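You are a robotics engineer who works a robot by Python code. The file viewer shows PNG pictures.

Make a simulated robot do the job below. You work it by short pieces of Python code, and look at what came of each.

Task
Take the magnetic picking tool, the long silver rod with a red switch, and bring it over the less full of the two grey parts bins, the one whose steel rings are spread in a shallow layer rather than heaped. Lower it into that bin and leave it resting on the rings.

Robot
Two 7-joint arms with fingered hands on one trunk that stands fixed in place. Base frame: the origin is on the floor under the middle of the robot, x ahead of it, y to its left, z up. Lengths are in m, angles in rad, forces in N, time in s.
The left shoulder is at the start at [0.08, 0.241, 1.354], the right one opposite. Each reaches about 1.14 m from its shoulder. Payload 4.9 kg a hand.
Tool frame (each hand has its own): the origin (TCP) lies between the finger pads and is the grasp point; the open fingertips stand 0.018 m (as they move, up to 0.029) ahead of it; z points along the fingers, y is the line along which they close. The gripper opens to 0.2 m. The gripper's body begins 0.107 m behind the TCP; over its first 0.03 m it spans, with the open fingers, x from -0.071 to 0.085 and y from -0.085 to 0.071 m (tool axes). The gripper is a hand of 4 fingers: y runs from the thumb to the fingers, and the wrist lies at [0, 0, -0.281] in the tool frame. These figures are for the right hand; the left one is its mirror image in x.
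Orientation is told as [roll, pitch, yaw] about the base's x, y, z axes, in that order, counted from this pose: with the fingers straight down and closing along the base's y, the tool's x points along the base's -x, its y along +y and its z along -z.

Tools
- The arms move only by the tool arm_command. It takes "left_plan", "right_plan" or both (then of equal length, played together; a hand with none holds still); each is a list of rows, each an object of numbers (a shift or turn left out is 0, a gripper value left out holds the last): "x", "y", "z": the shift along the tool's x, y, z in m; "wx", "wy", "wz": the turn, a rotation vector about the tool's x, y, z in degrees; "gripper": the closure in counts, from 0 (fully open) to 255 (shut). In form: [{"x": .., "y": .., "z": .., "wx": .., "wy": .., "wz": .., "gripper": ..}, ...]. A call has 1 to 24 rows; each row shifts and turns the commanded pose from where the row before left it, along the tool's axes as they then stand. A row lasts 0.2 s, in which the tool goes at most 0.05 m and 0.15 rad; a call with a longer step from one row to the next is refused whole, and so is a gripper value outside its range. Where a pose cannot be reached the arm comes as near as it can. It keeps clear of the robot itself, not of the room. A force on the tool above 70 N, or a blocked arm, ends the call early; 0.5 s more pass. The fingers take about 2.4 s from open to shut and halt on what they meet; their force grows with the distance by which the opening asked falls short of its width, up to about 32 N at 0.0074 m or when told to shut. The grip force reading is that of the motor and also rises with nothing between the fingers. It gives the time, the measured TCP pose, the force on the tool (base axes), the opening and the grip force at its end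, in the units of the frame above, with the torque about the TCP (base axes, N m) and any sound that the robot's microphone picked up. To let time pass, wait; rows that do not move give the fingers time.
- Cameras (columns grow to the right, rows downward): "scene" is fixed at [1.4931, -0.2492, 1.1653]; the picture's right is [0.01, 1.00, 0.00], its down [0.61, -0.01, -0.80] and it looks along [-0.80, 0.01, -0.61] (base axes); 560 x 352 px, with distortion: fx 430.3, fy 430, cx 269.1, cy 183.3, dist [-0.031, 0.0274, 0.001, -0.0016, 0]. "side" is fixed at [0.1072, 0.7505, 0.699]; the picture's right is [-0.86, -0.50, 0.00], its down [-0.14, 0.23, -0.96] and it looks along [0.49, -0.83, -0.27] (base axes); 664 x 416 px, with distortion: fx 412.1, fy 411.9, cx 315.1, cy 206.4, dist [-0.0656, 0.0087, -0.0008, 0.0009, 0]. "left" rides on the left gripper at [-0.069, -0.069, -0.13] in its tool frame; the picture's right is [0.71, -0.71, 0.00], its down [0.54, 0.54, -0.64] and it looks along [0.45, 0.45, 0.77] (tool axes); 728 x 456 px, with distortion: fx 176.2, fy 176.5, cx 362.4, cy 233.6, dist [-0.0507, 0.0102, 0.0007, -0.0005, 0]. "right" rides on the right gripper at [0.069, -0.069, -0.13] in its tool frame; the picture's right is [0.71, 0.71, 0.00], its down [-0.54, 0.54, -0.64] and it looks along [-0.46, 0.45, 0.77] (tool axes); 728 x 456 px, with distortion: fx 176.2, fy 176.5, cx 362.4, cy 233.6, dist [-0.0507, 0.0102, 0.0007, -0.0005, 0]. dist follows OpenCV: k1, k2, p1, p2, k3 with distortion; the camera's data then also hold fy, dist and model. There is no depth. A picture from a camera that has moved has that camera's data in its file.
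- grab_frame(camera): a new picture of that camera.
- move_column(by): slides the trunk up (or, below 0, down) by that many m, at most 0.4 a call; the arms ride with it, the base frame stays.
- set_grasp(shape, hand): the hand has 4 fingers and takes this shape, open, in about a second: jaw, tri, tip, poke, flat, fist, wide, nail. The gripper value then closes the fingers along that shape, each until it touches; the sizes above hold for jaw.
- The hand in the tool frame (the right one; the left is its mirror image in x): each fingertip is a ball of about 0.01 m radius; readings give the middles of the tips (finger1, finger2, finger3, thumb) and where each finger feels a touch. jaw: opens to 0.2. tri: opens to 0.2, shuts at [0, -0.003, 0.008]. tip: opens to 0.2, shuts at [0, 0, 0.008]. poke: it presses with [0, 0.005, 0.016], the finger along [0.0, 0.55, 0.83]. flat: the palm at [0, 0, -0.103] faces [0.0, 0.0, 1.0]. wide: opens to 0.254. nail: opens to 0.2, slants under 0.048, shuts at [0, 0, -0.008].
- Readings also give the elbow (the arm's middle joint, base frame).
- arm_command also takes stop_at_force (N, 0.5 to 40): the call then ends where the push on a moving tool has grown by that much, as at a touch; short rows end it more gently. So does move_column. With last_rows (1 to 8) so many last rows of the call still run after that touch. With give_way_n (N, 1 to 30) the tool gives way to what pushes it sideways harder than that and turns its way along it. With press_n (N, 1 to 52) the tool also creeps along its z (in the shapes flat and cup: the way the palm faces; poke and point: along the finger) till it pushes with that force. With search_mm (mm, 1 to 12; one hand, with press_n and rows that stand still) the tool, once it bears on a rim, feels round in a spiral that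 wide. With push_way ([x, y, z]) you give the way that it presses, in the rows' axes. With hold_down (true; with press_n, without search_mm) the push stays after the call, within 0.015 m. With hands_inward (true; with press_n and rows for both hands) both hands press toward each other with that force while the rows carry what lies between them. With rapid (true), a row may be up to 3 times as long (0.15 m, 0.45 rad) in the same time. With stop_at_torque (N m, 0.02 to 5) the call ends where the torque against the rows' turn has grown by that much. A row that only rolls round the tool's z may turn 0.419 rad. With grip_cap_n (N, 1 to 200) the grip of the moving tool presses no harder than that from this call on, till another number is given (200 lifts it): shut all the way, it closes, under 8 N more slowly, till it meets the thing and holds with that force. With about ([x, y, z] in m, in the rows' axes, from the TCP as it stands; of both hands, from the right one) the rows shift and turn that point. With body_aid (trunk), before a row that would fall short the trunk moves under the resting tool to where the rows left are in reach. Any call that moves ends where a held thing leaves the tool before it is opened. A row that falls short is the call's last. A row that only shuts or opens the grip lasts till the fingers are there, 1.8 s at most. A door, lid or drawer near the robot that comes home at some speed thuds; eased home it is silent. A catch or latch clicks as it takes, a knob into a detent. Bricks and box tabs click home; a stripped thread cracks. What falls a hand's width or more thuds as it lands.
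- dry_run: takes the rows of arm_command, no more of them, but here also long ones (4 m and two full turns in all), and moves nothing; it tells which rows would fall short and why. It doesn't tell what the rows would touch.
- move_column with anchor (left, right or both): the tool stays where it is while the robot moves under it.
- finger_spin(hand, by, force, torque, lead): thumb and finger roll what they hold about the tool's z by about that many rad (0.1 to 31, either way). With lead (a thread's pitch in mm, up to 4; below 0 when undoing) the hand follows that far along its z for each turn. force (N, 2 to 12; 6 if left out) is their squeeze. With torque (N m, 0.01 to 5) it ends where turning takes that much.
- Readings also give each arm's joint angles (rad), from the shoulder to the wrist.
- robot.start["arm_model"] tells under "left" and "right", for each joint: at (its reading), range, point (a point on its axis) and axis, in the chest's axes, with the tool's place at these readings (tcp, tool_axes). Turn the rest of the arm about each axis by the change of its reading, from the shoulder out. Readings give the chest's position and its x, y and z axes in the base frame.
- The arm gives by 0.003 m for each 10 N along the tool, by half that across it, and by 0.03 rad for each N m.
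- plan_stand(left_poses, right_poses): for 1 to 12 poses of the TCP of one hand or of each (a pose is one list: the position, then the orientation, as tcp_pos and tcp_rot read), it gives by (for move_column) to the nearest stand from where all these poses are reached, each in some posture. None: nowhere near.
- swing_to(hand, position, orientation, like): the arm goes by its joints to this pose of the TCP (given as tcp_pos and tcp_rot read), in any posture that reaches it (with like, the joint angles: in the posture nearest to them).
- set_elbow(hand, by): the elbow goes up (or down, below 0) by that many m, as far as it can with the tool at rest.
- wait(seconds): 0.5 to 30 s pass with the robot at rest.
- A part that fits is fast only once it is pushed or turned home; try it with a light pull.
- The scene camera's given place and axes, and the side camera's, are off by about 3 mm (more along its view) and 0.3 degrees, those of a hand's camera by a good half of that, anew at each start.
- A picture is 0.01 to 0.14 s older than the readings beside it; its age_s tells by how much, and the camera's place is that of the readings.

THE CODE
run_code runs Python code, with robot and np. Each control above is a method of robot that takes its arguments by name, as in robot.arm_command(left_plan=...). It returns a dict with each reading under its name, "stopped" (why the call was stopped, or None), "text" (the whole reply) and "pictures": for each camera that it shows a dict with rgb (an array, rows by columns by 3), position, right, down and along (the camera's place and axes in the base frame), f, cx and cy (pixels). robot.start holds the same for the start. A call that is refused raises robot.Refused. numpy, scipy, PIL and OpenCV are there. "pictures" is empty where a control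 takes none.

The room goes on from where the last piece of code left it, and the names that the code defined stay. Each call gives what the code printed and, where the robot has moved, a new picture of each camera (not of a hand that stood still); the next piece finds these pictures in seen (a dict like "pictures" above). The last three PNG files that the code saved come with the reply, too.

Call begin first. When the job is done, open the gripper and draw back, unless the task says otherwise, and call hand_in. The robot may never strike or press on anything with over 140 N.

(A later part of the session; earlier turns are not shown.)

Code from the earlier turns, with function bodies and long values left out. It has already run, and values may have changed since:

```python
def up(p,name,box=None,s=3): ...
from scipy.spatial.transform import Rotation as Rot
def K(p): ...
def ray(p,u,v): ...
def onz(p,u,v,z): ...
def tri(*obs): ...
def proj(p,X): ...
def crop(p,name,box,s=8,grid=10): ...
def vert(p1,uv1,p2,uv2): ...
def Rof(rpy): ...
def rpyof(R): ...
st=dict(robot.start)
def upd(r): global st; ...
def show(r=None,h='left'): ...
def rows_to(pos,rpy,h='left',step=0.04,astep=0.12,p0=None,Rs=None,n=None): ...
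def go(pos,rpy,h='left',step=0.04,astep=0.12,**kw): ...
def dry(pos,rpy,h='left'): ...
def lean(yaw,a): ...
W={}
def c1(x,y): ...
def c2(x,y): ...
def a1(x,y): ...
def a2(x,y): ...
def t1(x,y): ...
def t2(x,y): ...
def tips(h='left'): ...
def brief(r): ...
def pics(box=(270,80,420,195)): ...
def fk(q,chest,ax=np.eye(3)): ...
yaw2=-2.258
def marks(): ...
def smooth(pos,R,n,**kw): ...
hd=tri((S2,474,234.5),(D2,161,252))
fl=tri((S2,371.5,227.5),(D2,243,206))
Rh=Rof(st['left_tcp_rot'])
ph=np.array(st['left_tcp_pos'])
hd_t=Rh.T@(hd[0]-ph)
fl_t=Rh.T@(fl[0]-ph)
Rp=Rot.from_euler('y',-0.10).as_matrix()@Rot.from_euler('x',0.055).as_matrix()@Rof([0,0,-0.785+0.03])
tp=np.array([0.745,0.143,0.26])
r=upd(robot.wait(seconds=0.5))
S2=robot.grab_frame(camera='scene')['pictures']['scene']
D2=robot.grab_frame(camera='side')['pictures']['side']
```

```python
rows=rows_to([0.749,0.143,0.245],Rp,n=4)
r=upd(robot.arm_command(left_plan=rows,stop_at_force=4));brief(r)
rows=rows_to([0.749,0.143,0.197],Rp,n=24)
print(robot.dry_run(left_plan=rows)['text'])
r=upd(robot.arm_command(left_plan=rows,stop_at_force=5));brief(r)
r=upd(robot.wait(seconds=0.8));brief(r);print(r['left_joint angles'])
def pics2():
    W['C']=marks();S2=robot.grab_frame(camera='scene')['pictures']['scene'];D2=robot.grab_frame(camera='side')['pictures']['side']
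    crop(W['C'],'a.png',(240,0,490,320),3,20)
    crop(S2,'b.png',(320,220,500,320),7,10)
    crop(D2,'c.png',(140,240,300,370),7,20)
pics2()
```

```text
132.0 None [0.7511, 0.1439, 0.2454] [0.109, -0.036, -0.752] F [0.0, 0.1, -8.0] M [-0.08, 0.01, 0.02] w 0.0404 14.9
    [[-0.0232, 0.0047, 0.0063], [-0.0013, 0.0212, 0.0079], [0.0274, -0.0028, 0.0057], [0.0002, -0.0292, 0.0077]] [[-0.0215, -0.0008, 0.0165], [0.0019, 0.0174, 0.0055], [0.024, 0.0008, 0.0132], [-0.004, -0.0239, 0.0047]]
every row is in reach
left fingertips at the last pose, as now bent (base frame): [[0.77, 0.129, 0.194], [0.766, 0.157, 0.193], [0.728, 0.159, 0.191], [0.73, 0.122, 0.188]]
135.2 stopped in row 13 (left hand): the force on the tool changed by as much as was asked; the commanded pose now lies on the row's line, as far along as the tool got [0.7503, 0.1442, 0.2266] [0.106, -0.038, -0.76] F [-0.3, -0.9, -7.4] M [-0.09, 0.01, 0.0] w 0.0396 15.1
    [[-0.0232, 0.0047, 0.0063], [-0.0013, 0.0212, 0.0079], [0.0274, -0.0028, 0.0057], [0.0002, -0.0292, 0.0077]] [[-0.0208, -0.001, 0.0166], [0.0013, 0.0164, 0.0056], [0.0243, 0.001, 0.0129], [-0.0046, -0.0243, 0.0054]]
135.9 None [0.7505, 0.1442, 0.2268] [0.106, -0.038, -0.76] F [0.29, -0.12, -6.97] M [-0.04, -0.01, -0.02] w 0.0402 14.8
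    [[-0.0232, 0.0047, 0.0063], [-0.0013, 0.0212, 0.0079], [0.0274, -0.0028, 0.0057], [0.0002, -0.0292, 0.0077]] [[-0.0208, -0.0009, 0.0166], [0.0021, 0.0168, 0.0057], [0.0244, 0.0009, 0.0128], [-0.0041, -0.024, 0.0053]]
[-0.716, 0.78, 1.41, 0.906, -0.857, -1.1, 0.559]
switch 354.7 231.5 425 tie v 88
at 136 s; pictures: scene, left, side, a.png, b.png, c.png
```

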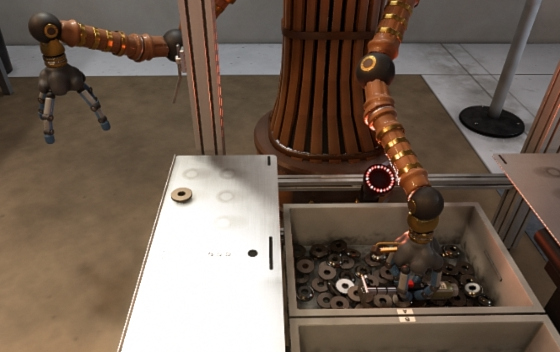

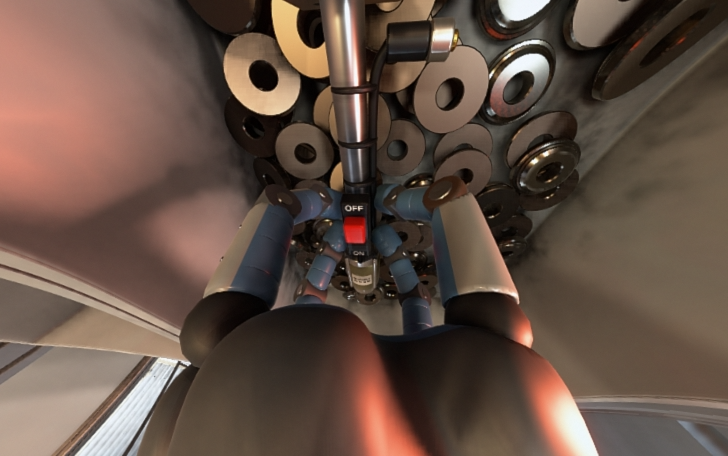

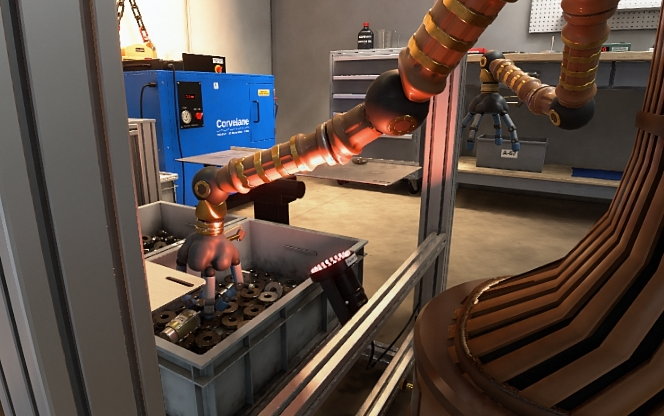

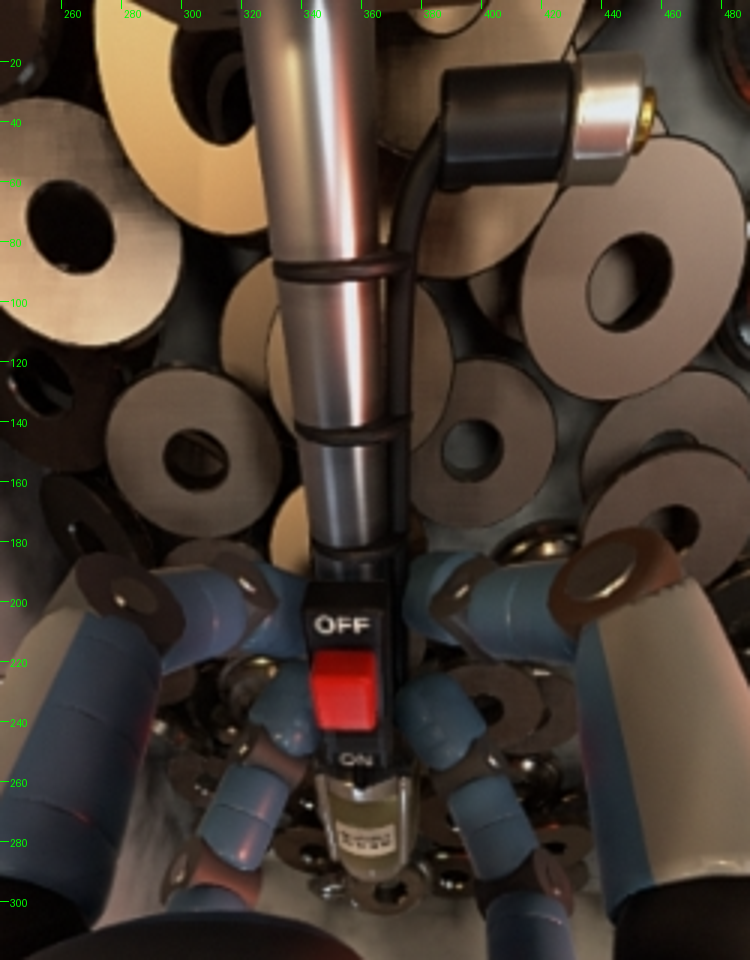

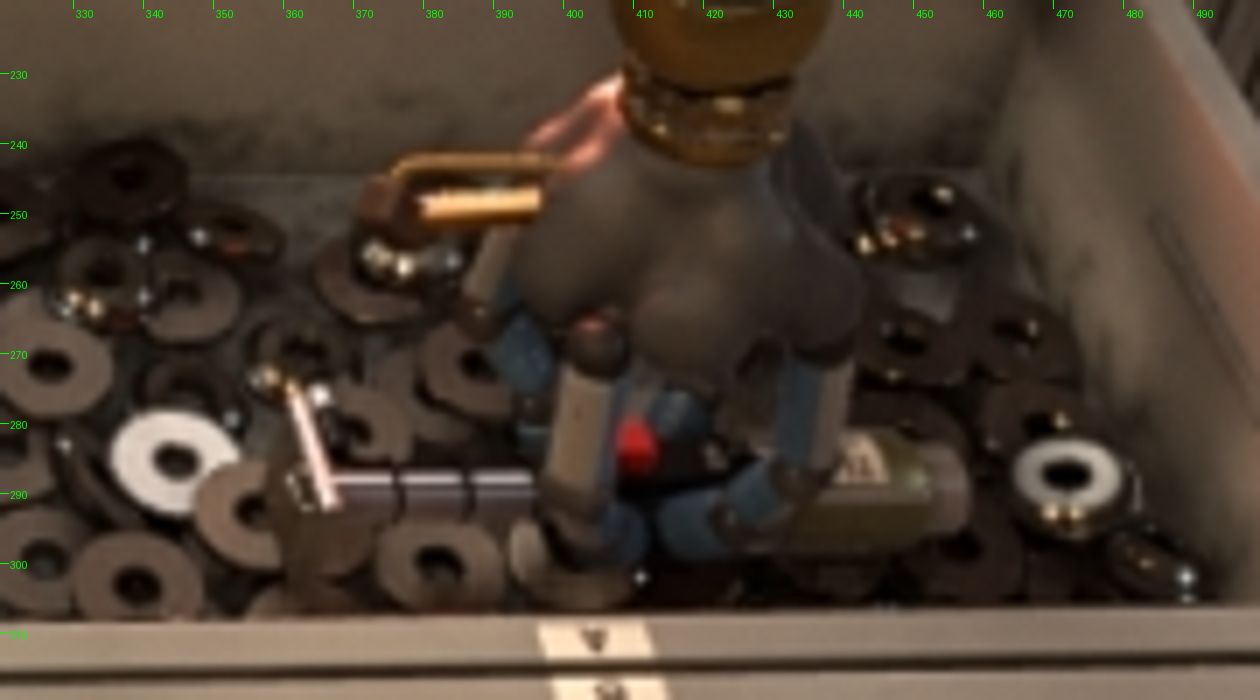

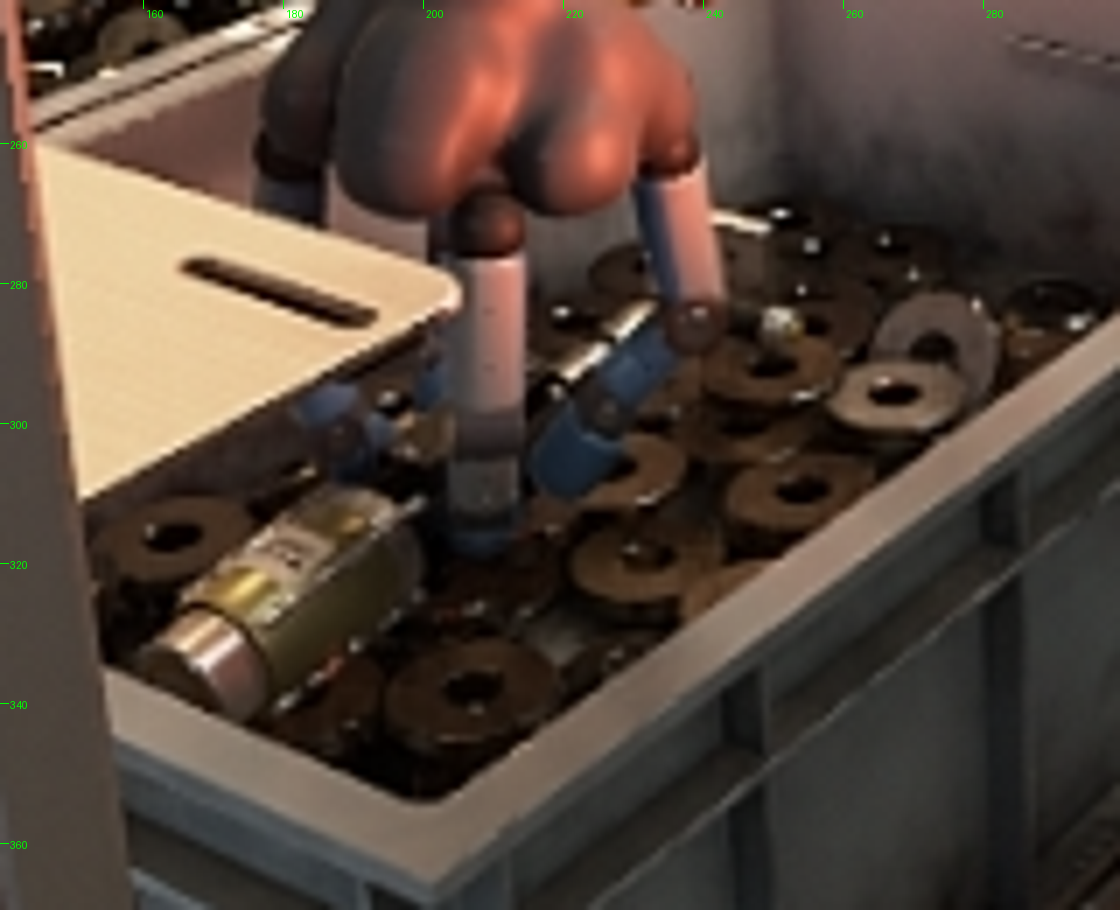

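```python
for i in range(10):
    d=Rof(st['left_tcp_rot']).T@np.array([0,0,-0.001])
    r=upd(robot.arm_command(left_plan=[dict(x=float(d[0]),y=float(d[1]),z=float(d[2])),{},{},{}]))
    f=r['left_mean force'];print(r['left_tcp_pos'],f,r['left_moment'],r['left_grip_width'],r['stopped'])
    if f[2]>-1.0: break
brief(r);pics2()
```

```text
[0.7502, 0.1423, 0.2255] [-0.13, 1.35, -4.58] [0.04, 0.0, 0.02] 0.0403 None
[0.7497, 0.1422, 0.2254] [0.39, 1.28, -3.52] [0.01, -0.07, 0.03] 0.0403 None
[0.7486, 0.1436, 0.2227] [-0.04, 0.18, -3.24] [-0.03, -0.04, 0.01] 0.0396 None
[0.7492, 0.1443, 0.2237] [0.07, 0.84, -4.47] [0.02, -0.03, -0.03] 0.0396 None
[0.7496, 0.1441, 0.2234] [-0.63, 0.95, -1.32] [0.01, -0.03, 0.06] 0.0399 None
[0.7505, 0.1435, 0.2217] [-1.4, 1.36, 2.28] [-0.01, 0.0, 0.03] 0.0399 None
143.9 None [0.7505, 0.1435, 0.2217] [0.107, -0.037, -0.76] F [-1.4, 1.36, 2.28] M [-0.01, 0.0, 0.03] w 0.0399 14.9
    [[-0.0232, 0.0047, 0.0063], [-0.0013, 0.0212, 0.0079], [0.0276, -0.003, 0.0062], [0.0002, -0.0292, 0.0077]] [[-0.0211, -0.0011, 0.0158], [0.0024, 0.0176, 0.0054], [0.0239, 0.0005, 0.012], [-0.0045, -0.0245, 0.0056]]
switch 354.9 231.2 488 tie v 88
at 144 s; pictures: scene, left, side, a.png, b.png, c.png
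```

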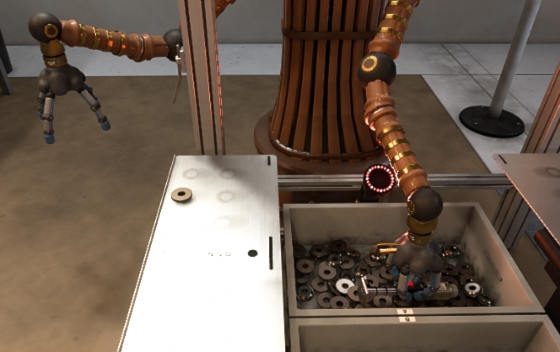

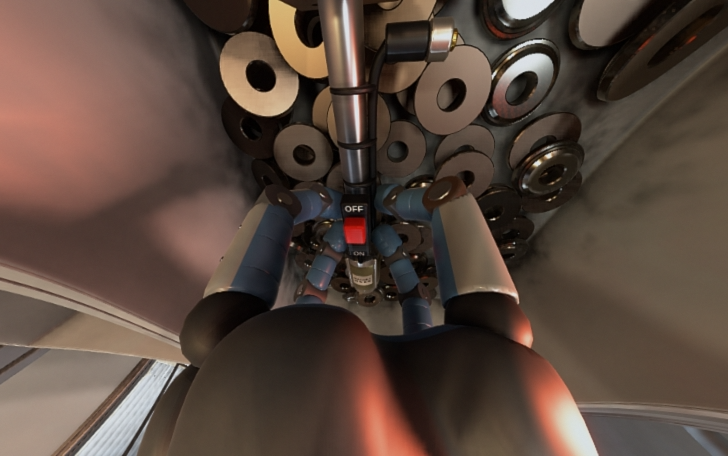

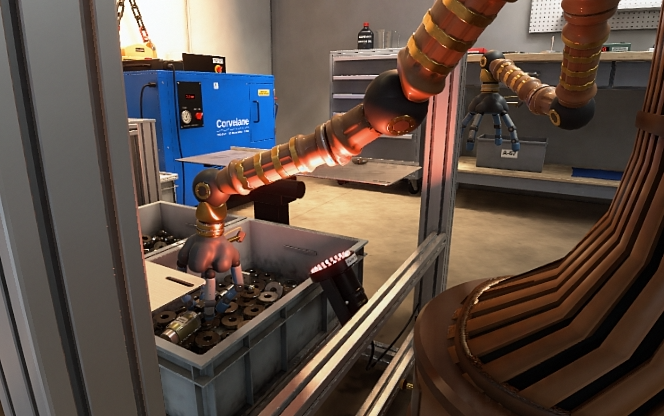

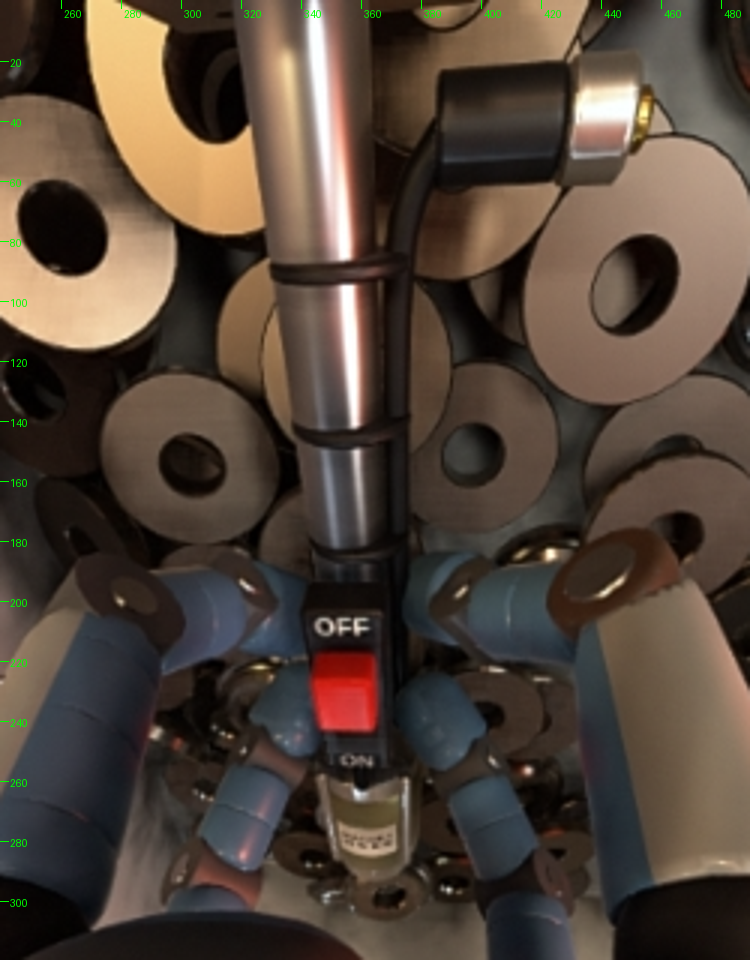

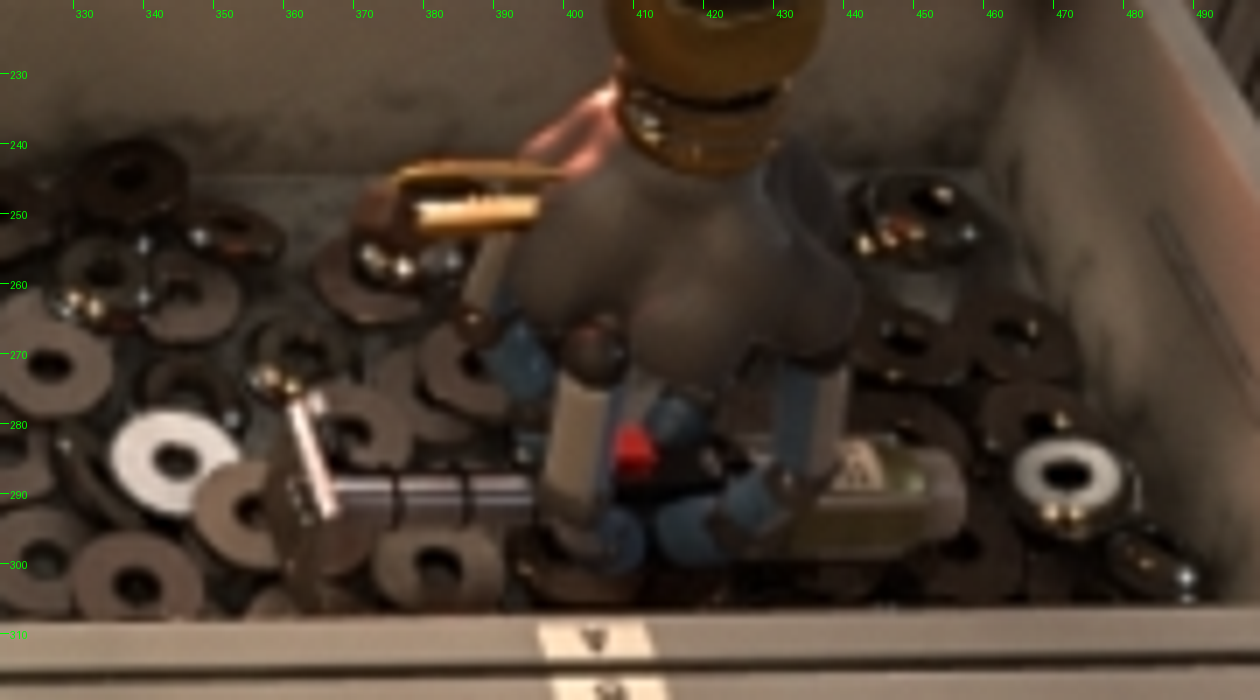

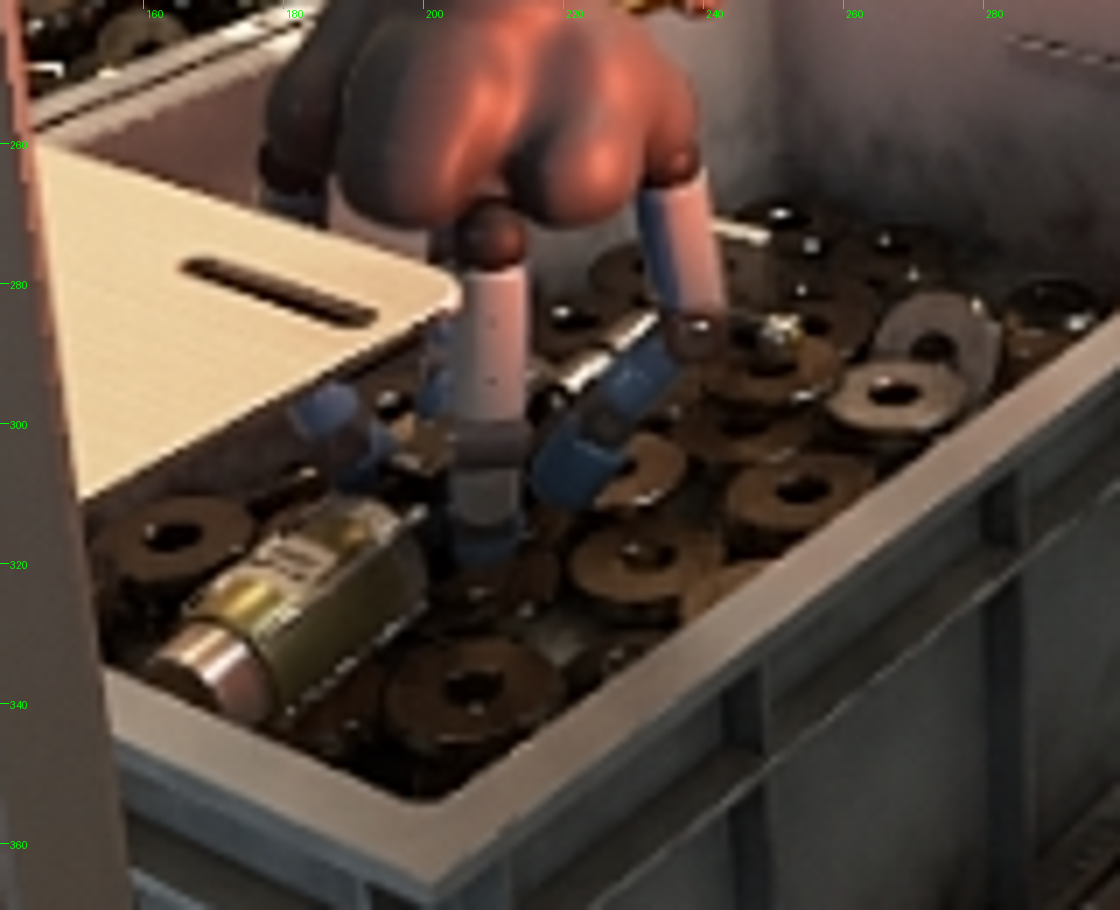

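```python
r=upd(robot.arm_command(left_plan=[{'gripper':g} for g in (222,217,212,207,202,197,192,186,180)]));brief(r)
r=upd(robot.arm_command(left_plan=[{'gripper':g} for g in (172,163,154,145,135,125)]));brief(r)
r=upd(robot.wait(seconds=1.5));brief(r);print(r['text'][-200:])
pics2()
```

```text
147.6 None [0.7501, 0.1434, 0.2222] [0.107, -0.037, -0.76] F [-0.44, 0.27, -1.31] M [-0.01, 0.01, -0.03] w 0.0606 0.1
    [[-0.0387, -0.0001, 0.008], [0.0002, 0.0393, 0.0077], [0.0394, 0.0003, 0.008], [-0.0001, -0.0388, 0.0081]] None
150.3 None [0.75, 0.1435, 0.2222] [0.107, -0.037, -0.76] F [-0.04, 0.09, -0.07] M [0.0, -0.01, -0.02] w 0.1022 0.1
    [[-0.0599, -0.0004, 0.0083], [0.0004, 0.0611, 0.0076], [0.0596, 0.0007, 0.008], [0.0003, -0.0611, 0.0082]] None
151.8 None [0.7501, 0.1434, 0.2222] [0.107, -0.037, -0.76] F [-0.04, 0.1, 0.1] M [-0.01, 0.01, 0.02] w 0.1023 0.1
    [[-0.0599, -0.0004, 0.0083], [0.0004, 0.0611, 0.0076], [0.0613, 0.0007, 0.0074], [0.0003, -0.0611, 0.0082]] None
ht_elbow: [0.0719, -0.5404, 0.6566]
trunk travel left (down, up): [-0.009, 0.831]
chest position: [0.0035, -0.003, 0.9904]
chest axes: [[1.0, 0.0, -0.0032], [0.0, 1.0, 0.0029], [0.0032, -0.0029, 1.0]]
switch 363.0 230.5 424 tie v 89
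at 152 s; pictures: scene, left, side, a.png, b.png, c.png
```

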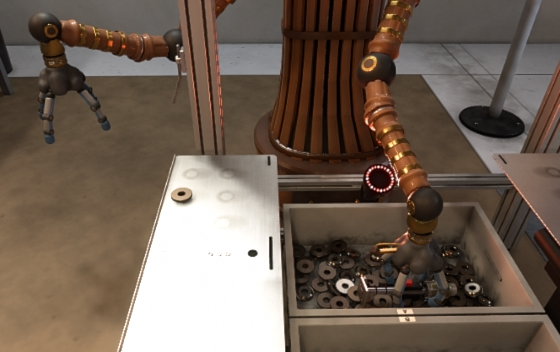

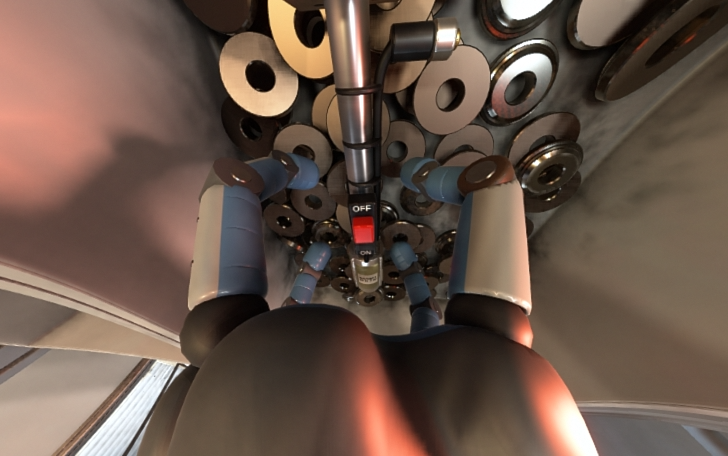

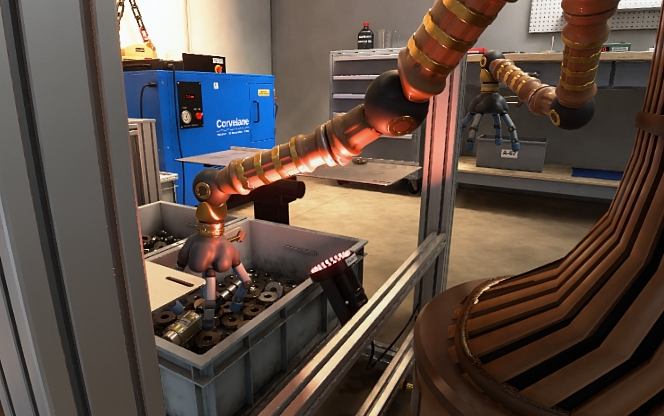

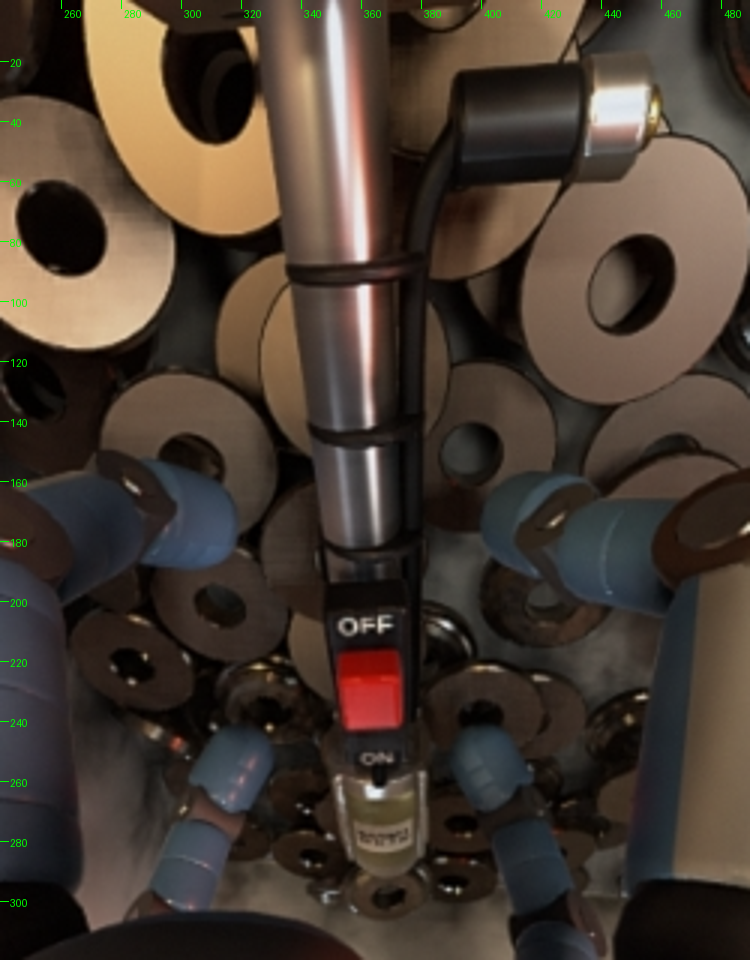

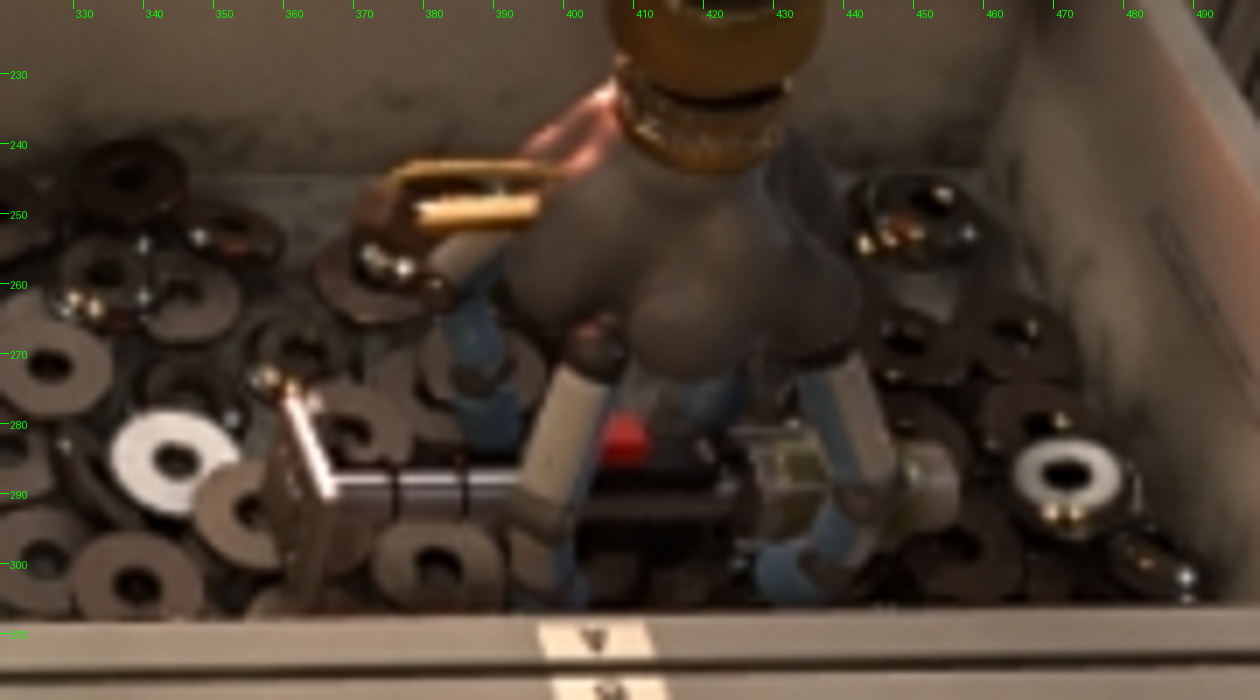

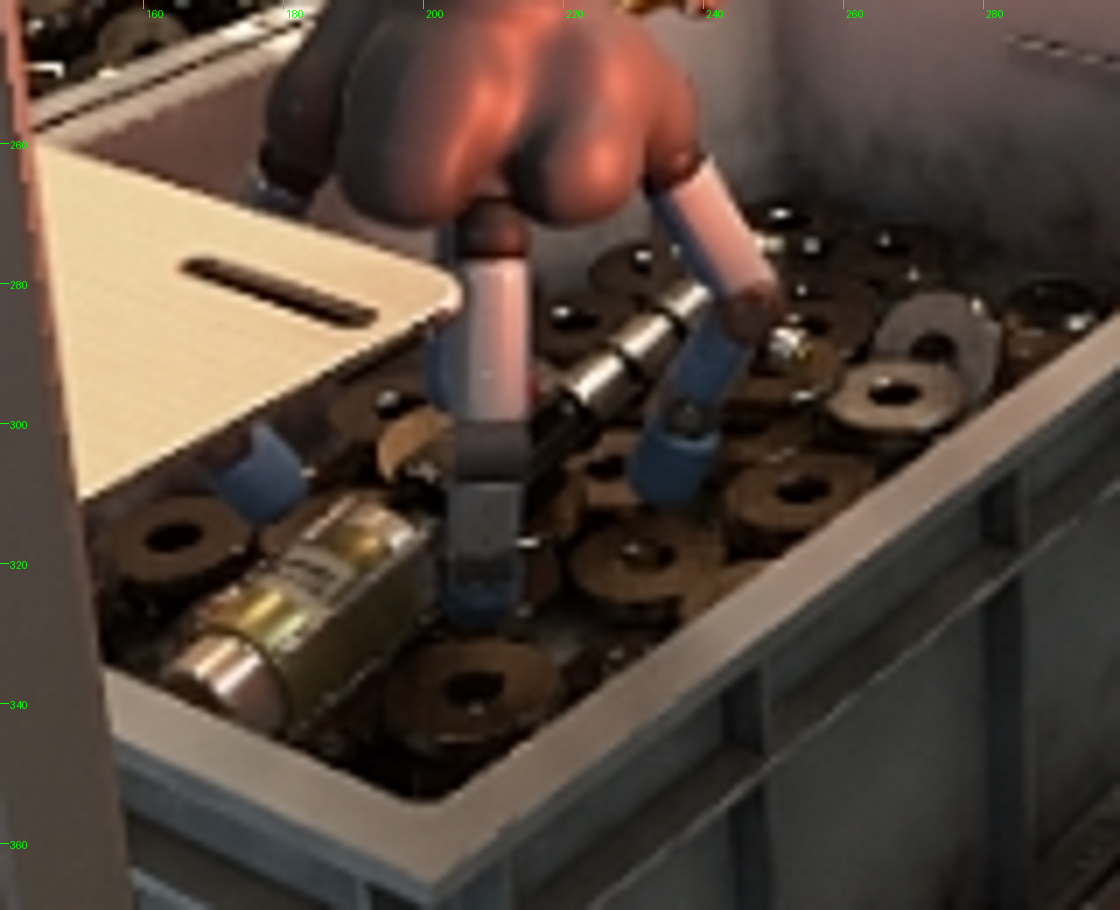

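```python
r=smooth([0.742,0.143,0.31],Rp,8,stop_at_force=4)
r=upd(robot.wait(seconds=0.5))
E1=robot.grab_frame(camera='left')['pictures']['left'];crop(E1,'a.png',(240,20,490,300),4,20)
r=smooth([0.70,0.143,0.52],[0,0,-0.785],12)
r=upd(robot.arm_command(left_plan=[{'gripper':0}]))
r=upd(robot.move_column(by=0.2))
r=upd(robot.wait(seconds=4));brief(r)
S3=robot.grab_frame(camera='scene')['pictures']['scene'];D3=robot.grab_frame(camera='side')['pictures']['side']
crop(S3,'b.png',(280,190,550,330),5,20)
crop(D3,'c.png',(140,240,300,370),7,20)
```

```text
156.0 None [0.7423, 0.1434, 0.3062] [0.108, -0.036, -0.753] F [-0.9, -1.1, -0.3] M [-0.01, 0.01, -0.03] w 0.1023 0.0
    [[-0.0599, -0.0004, 0.0083], [0.0004, 0.0611, 0.0076], [0.0613, 0.0007, 0.0074], [0.0003, -0.0611, 0.0082]] None
    elbow [0.3268, 0.0207, 0.6841] [-0.86, 0.805, 1.44, 1.192, -0.824, -1.286, 0.475]
159.4 None [0.6994, 0.142, 0.5203] [0.004, 0.004, -0.782] F [0.4, 0.4, -0.2] M [0.0, 0.0, 0.0] w 0.1021 0.0
    [[-0.0599, -0.0004, 0.0083], [0.0004, 0.0611, 0.0076], [0.0613, 0.0007, 0.0074], [0.0003, -0.0611, 0.0082]] None
    elbow [0.3276, -0.0401, 0.7424] [-0.955, 0.965, 1.363, 1.627, -0.965, -1.77, 0.244]
167.9 None [0.699, 0.142, 0.721] [0.004, 0.004, -0.782] F [-0.03, 0.04, -0.03] M [0.03, 0.01, -0.01] w 0.1997 0.0
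    [[-0.1104, -0.0001, 0.0081], [-0.0003, 0.1102, 0.0088], [0.1102, 0.0, 0.0077], [-0.0001, -0.1097, 0.008]] None
at 168 s; pictures: scene, right, left, side, a.png, b.png, c.png
```

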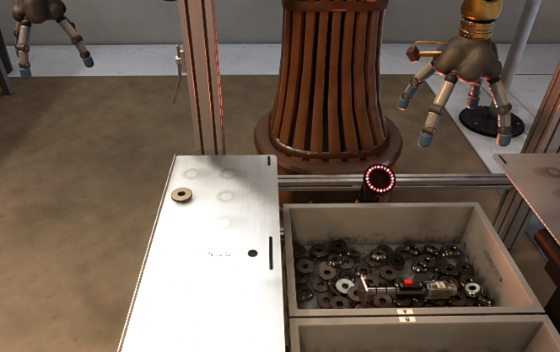

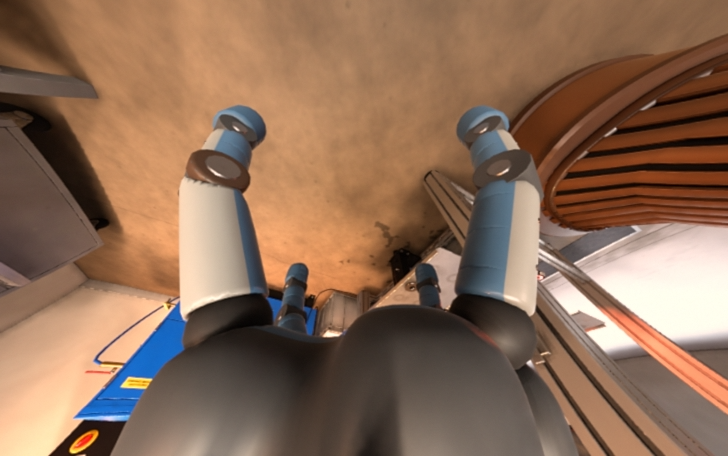

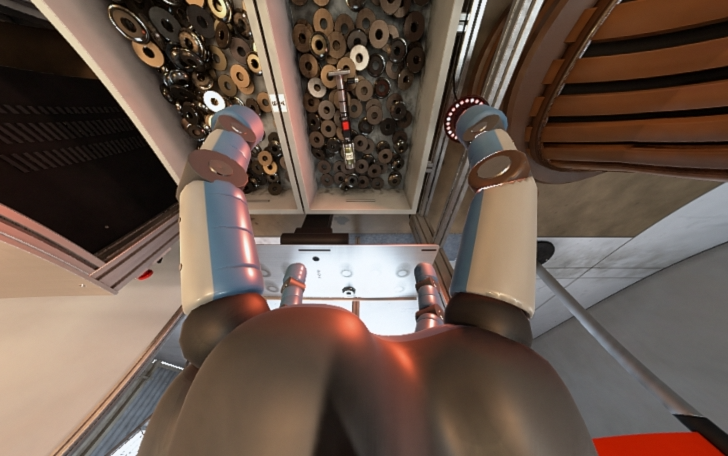

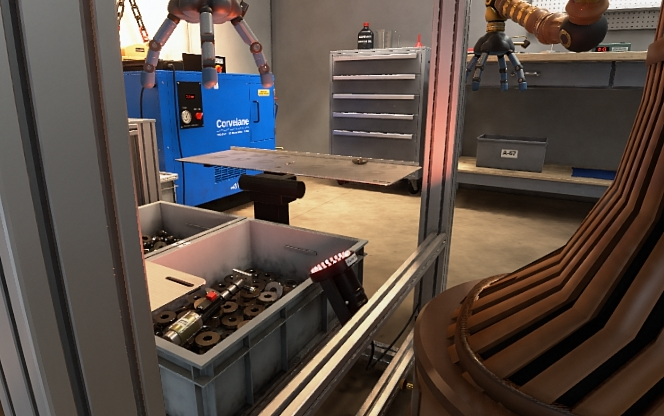

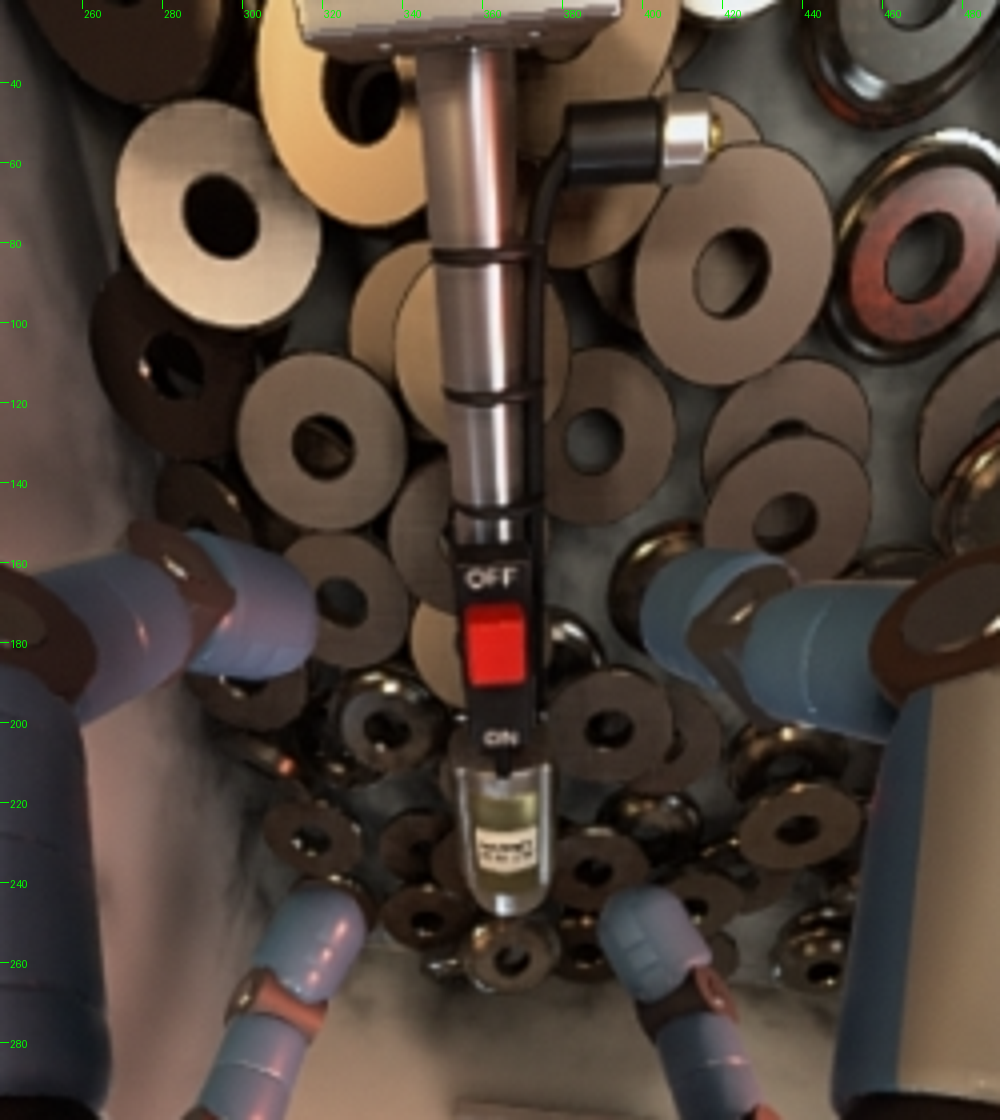

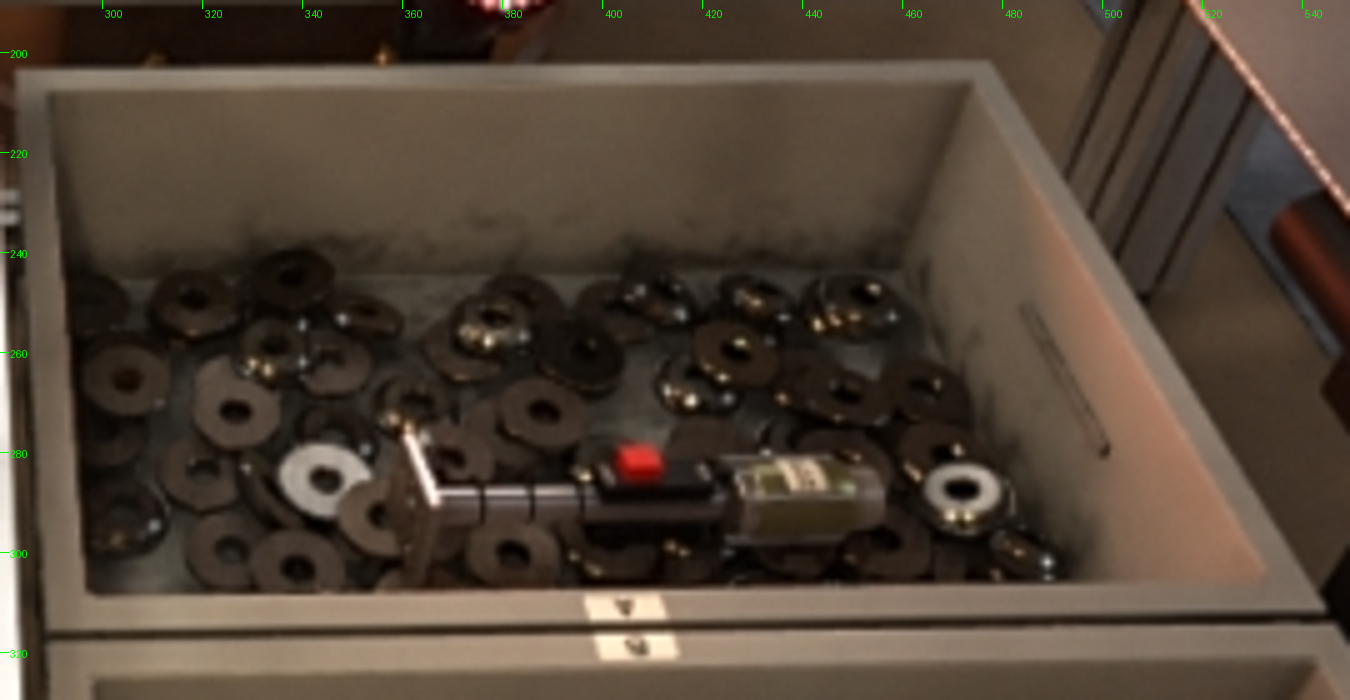

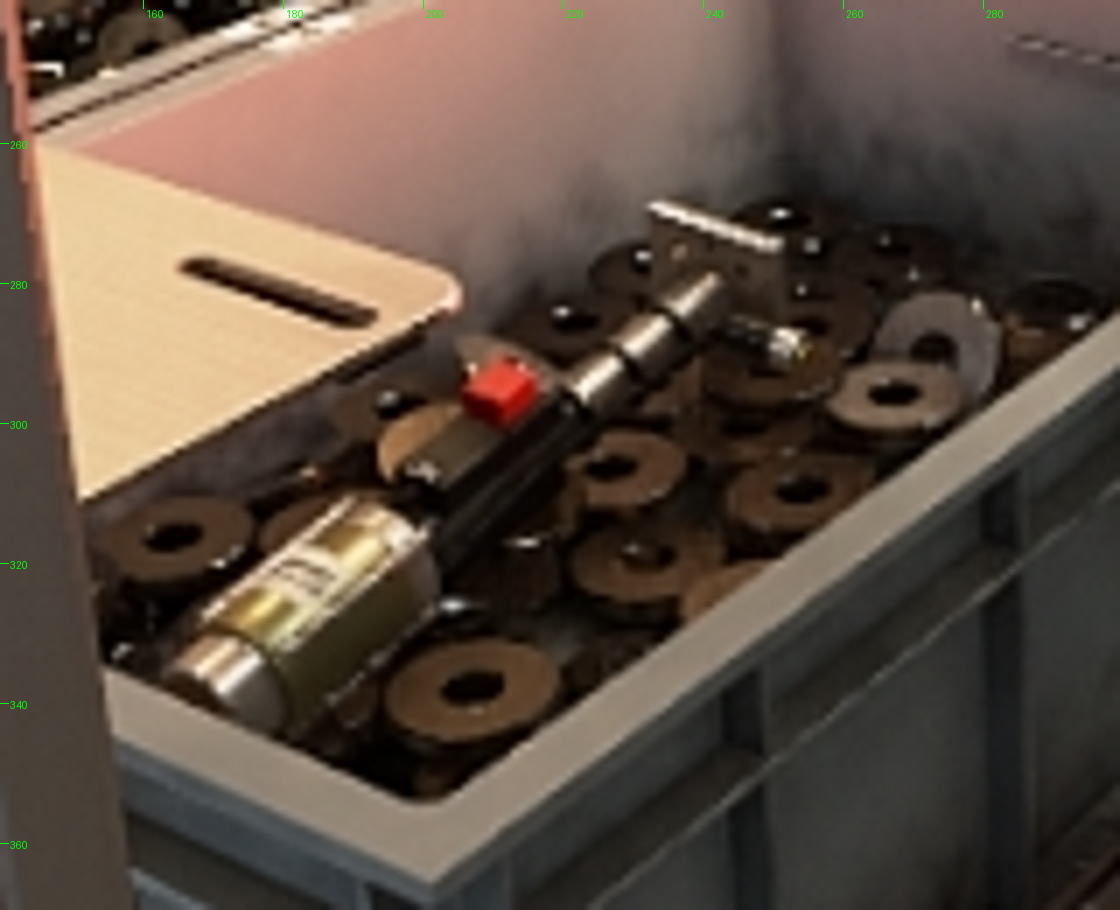

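Request:
hand_in()

```text
Handed in.
```

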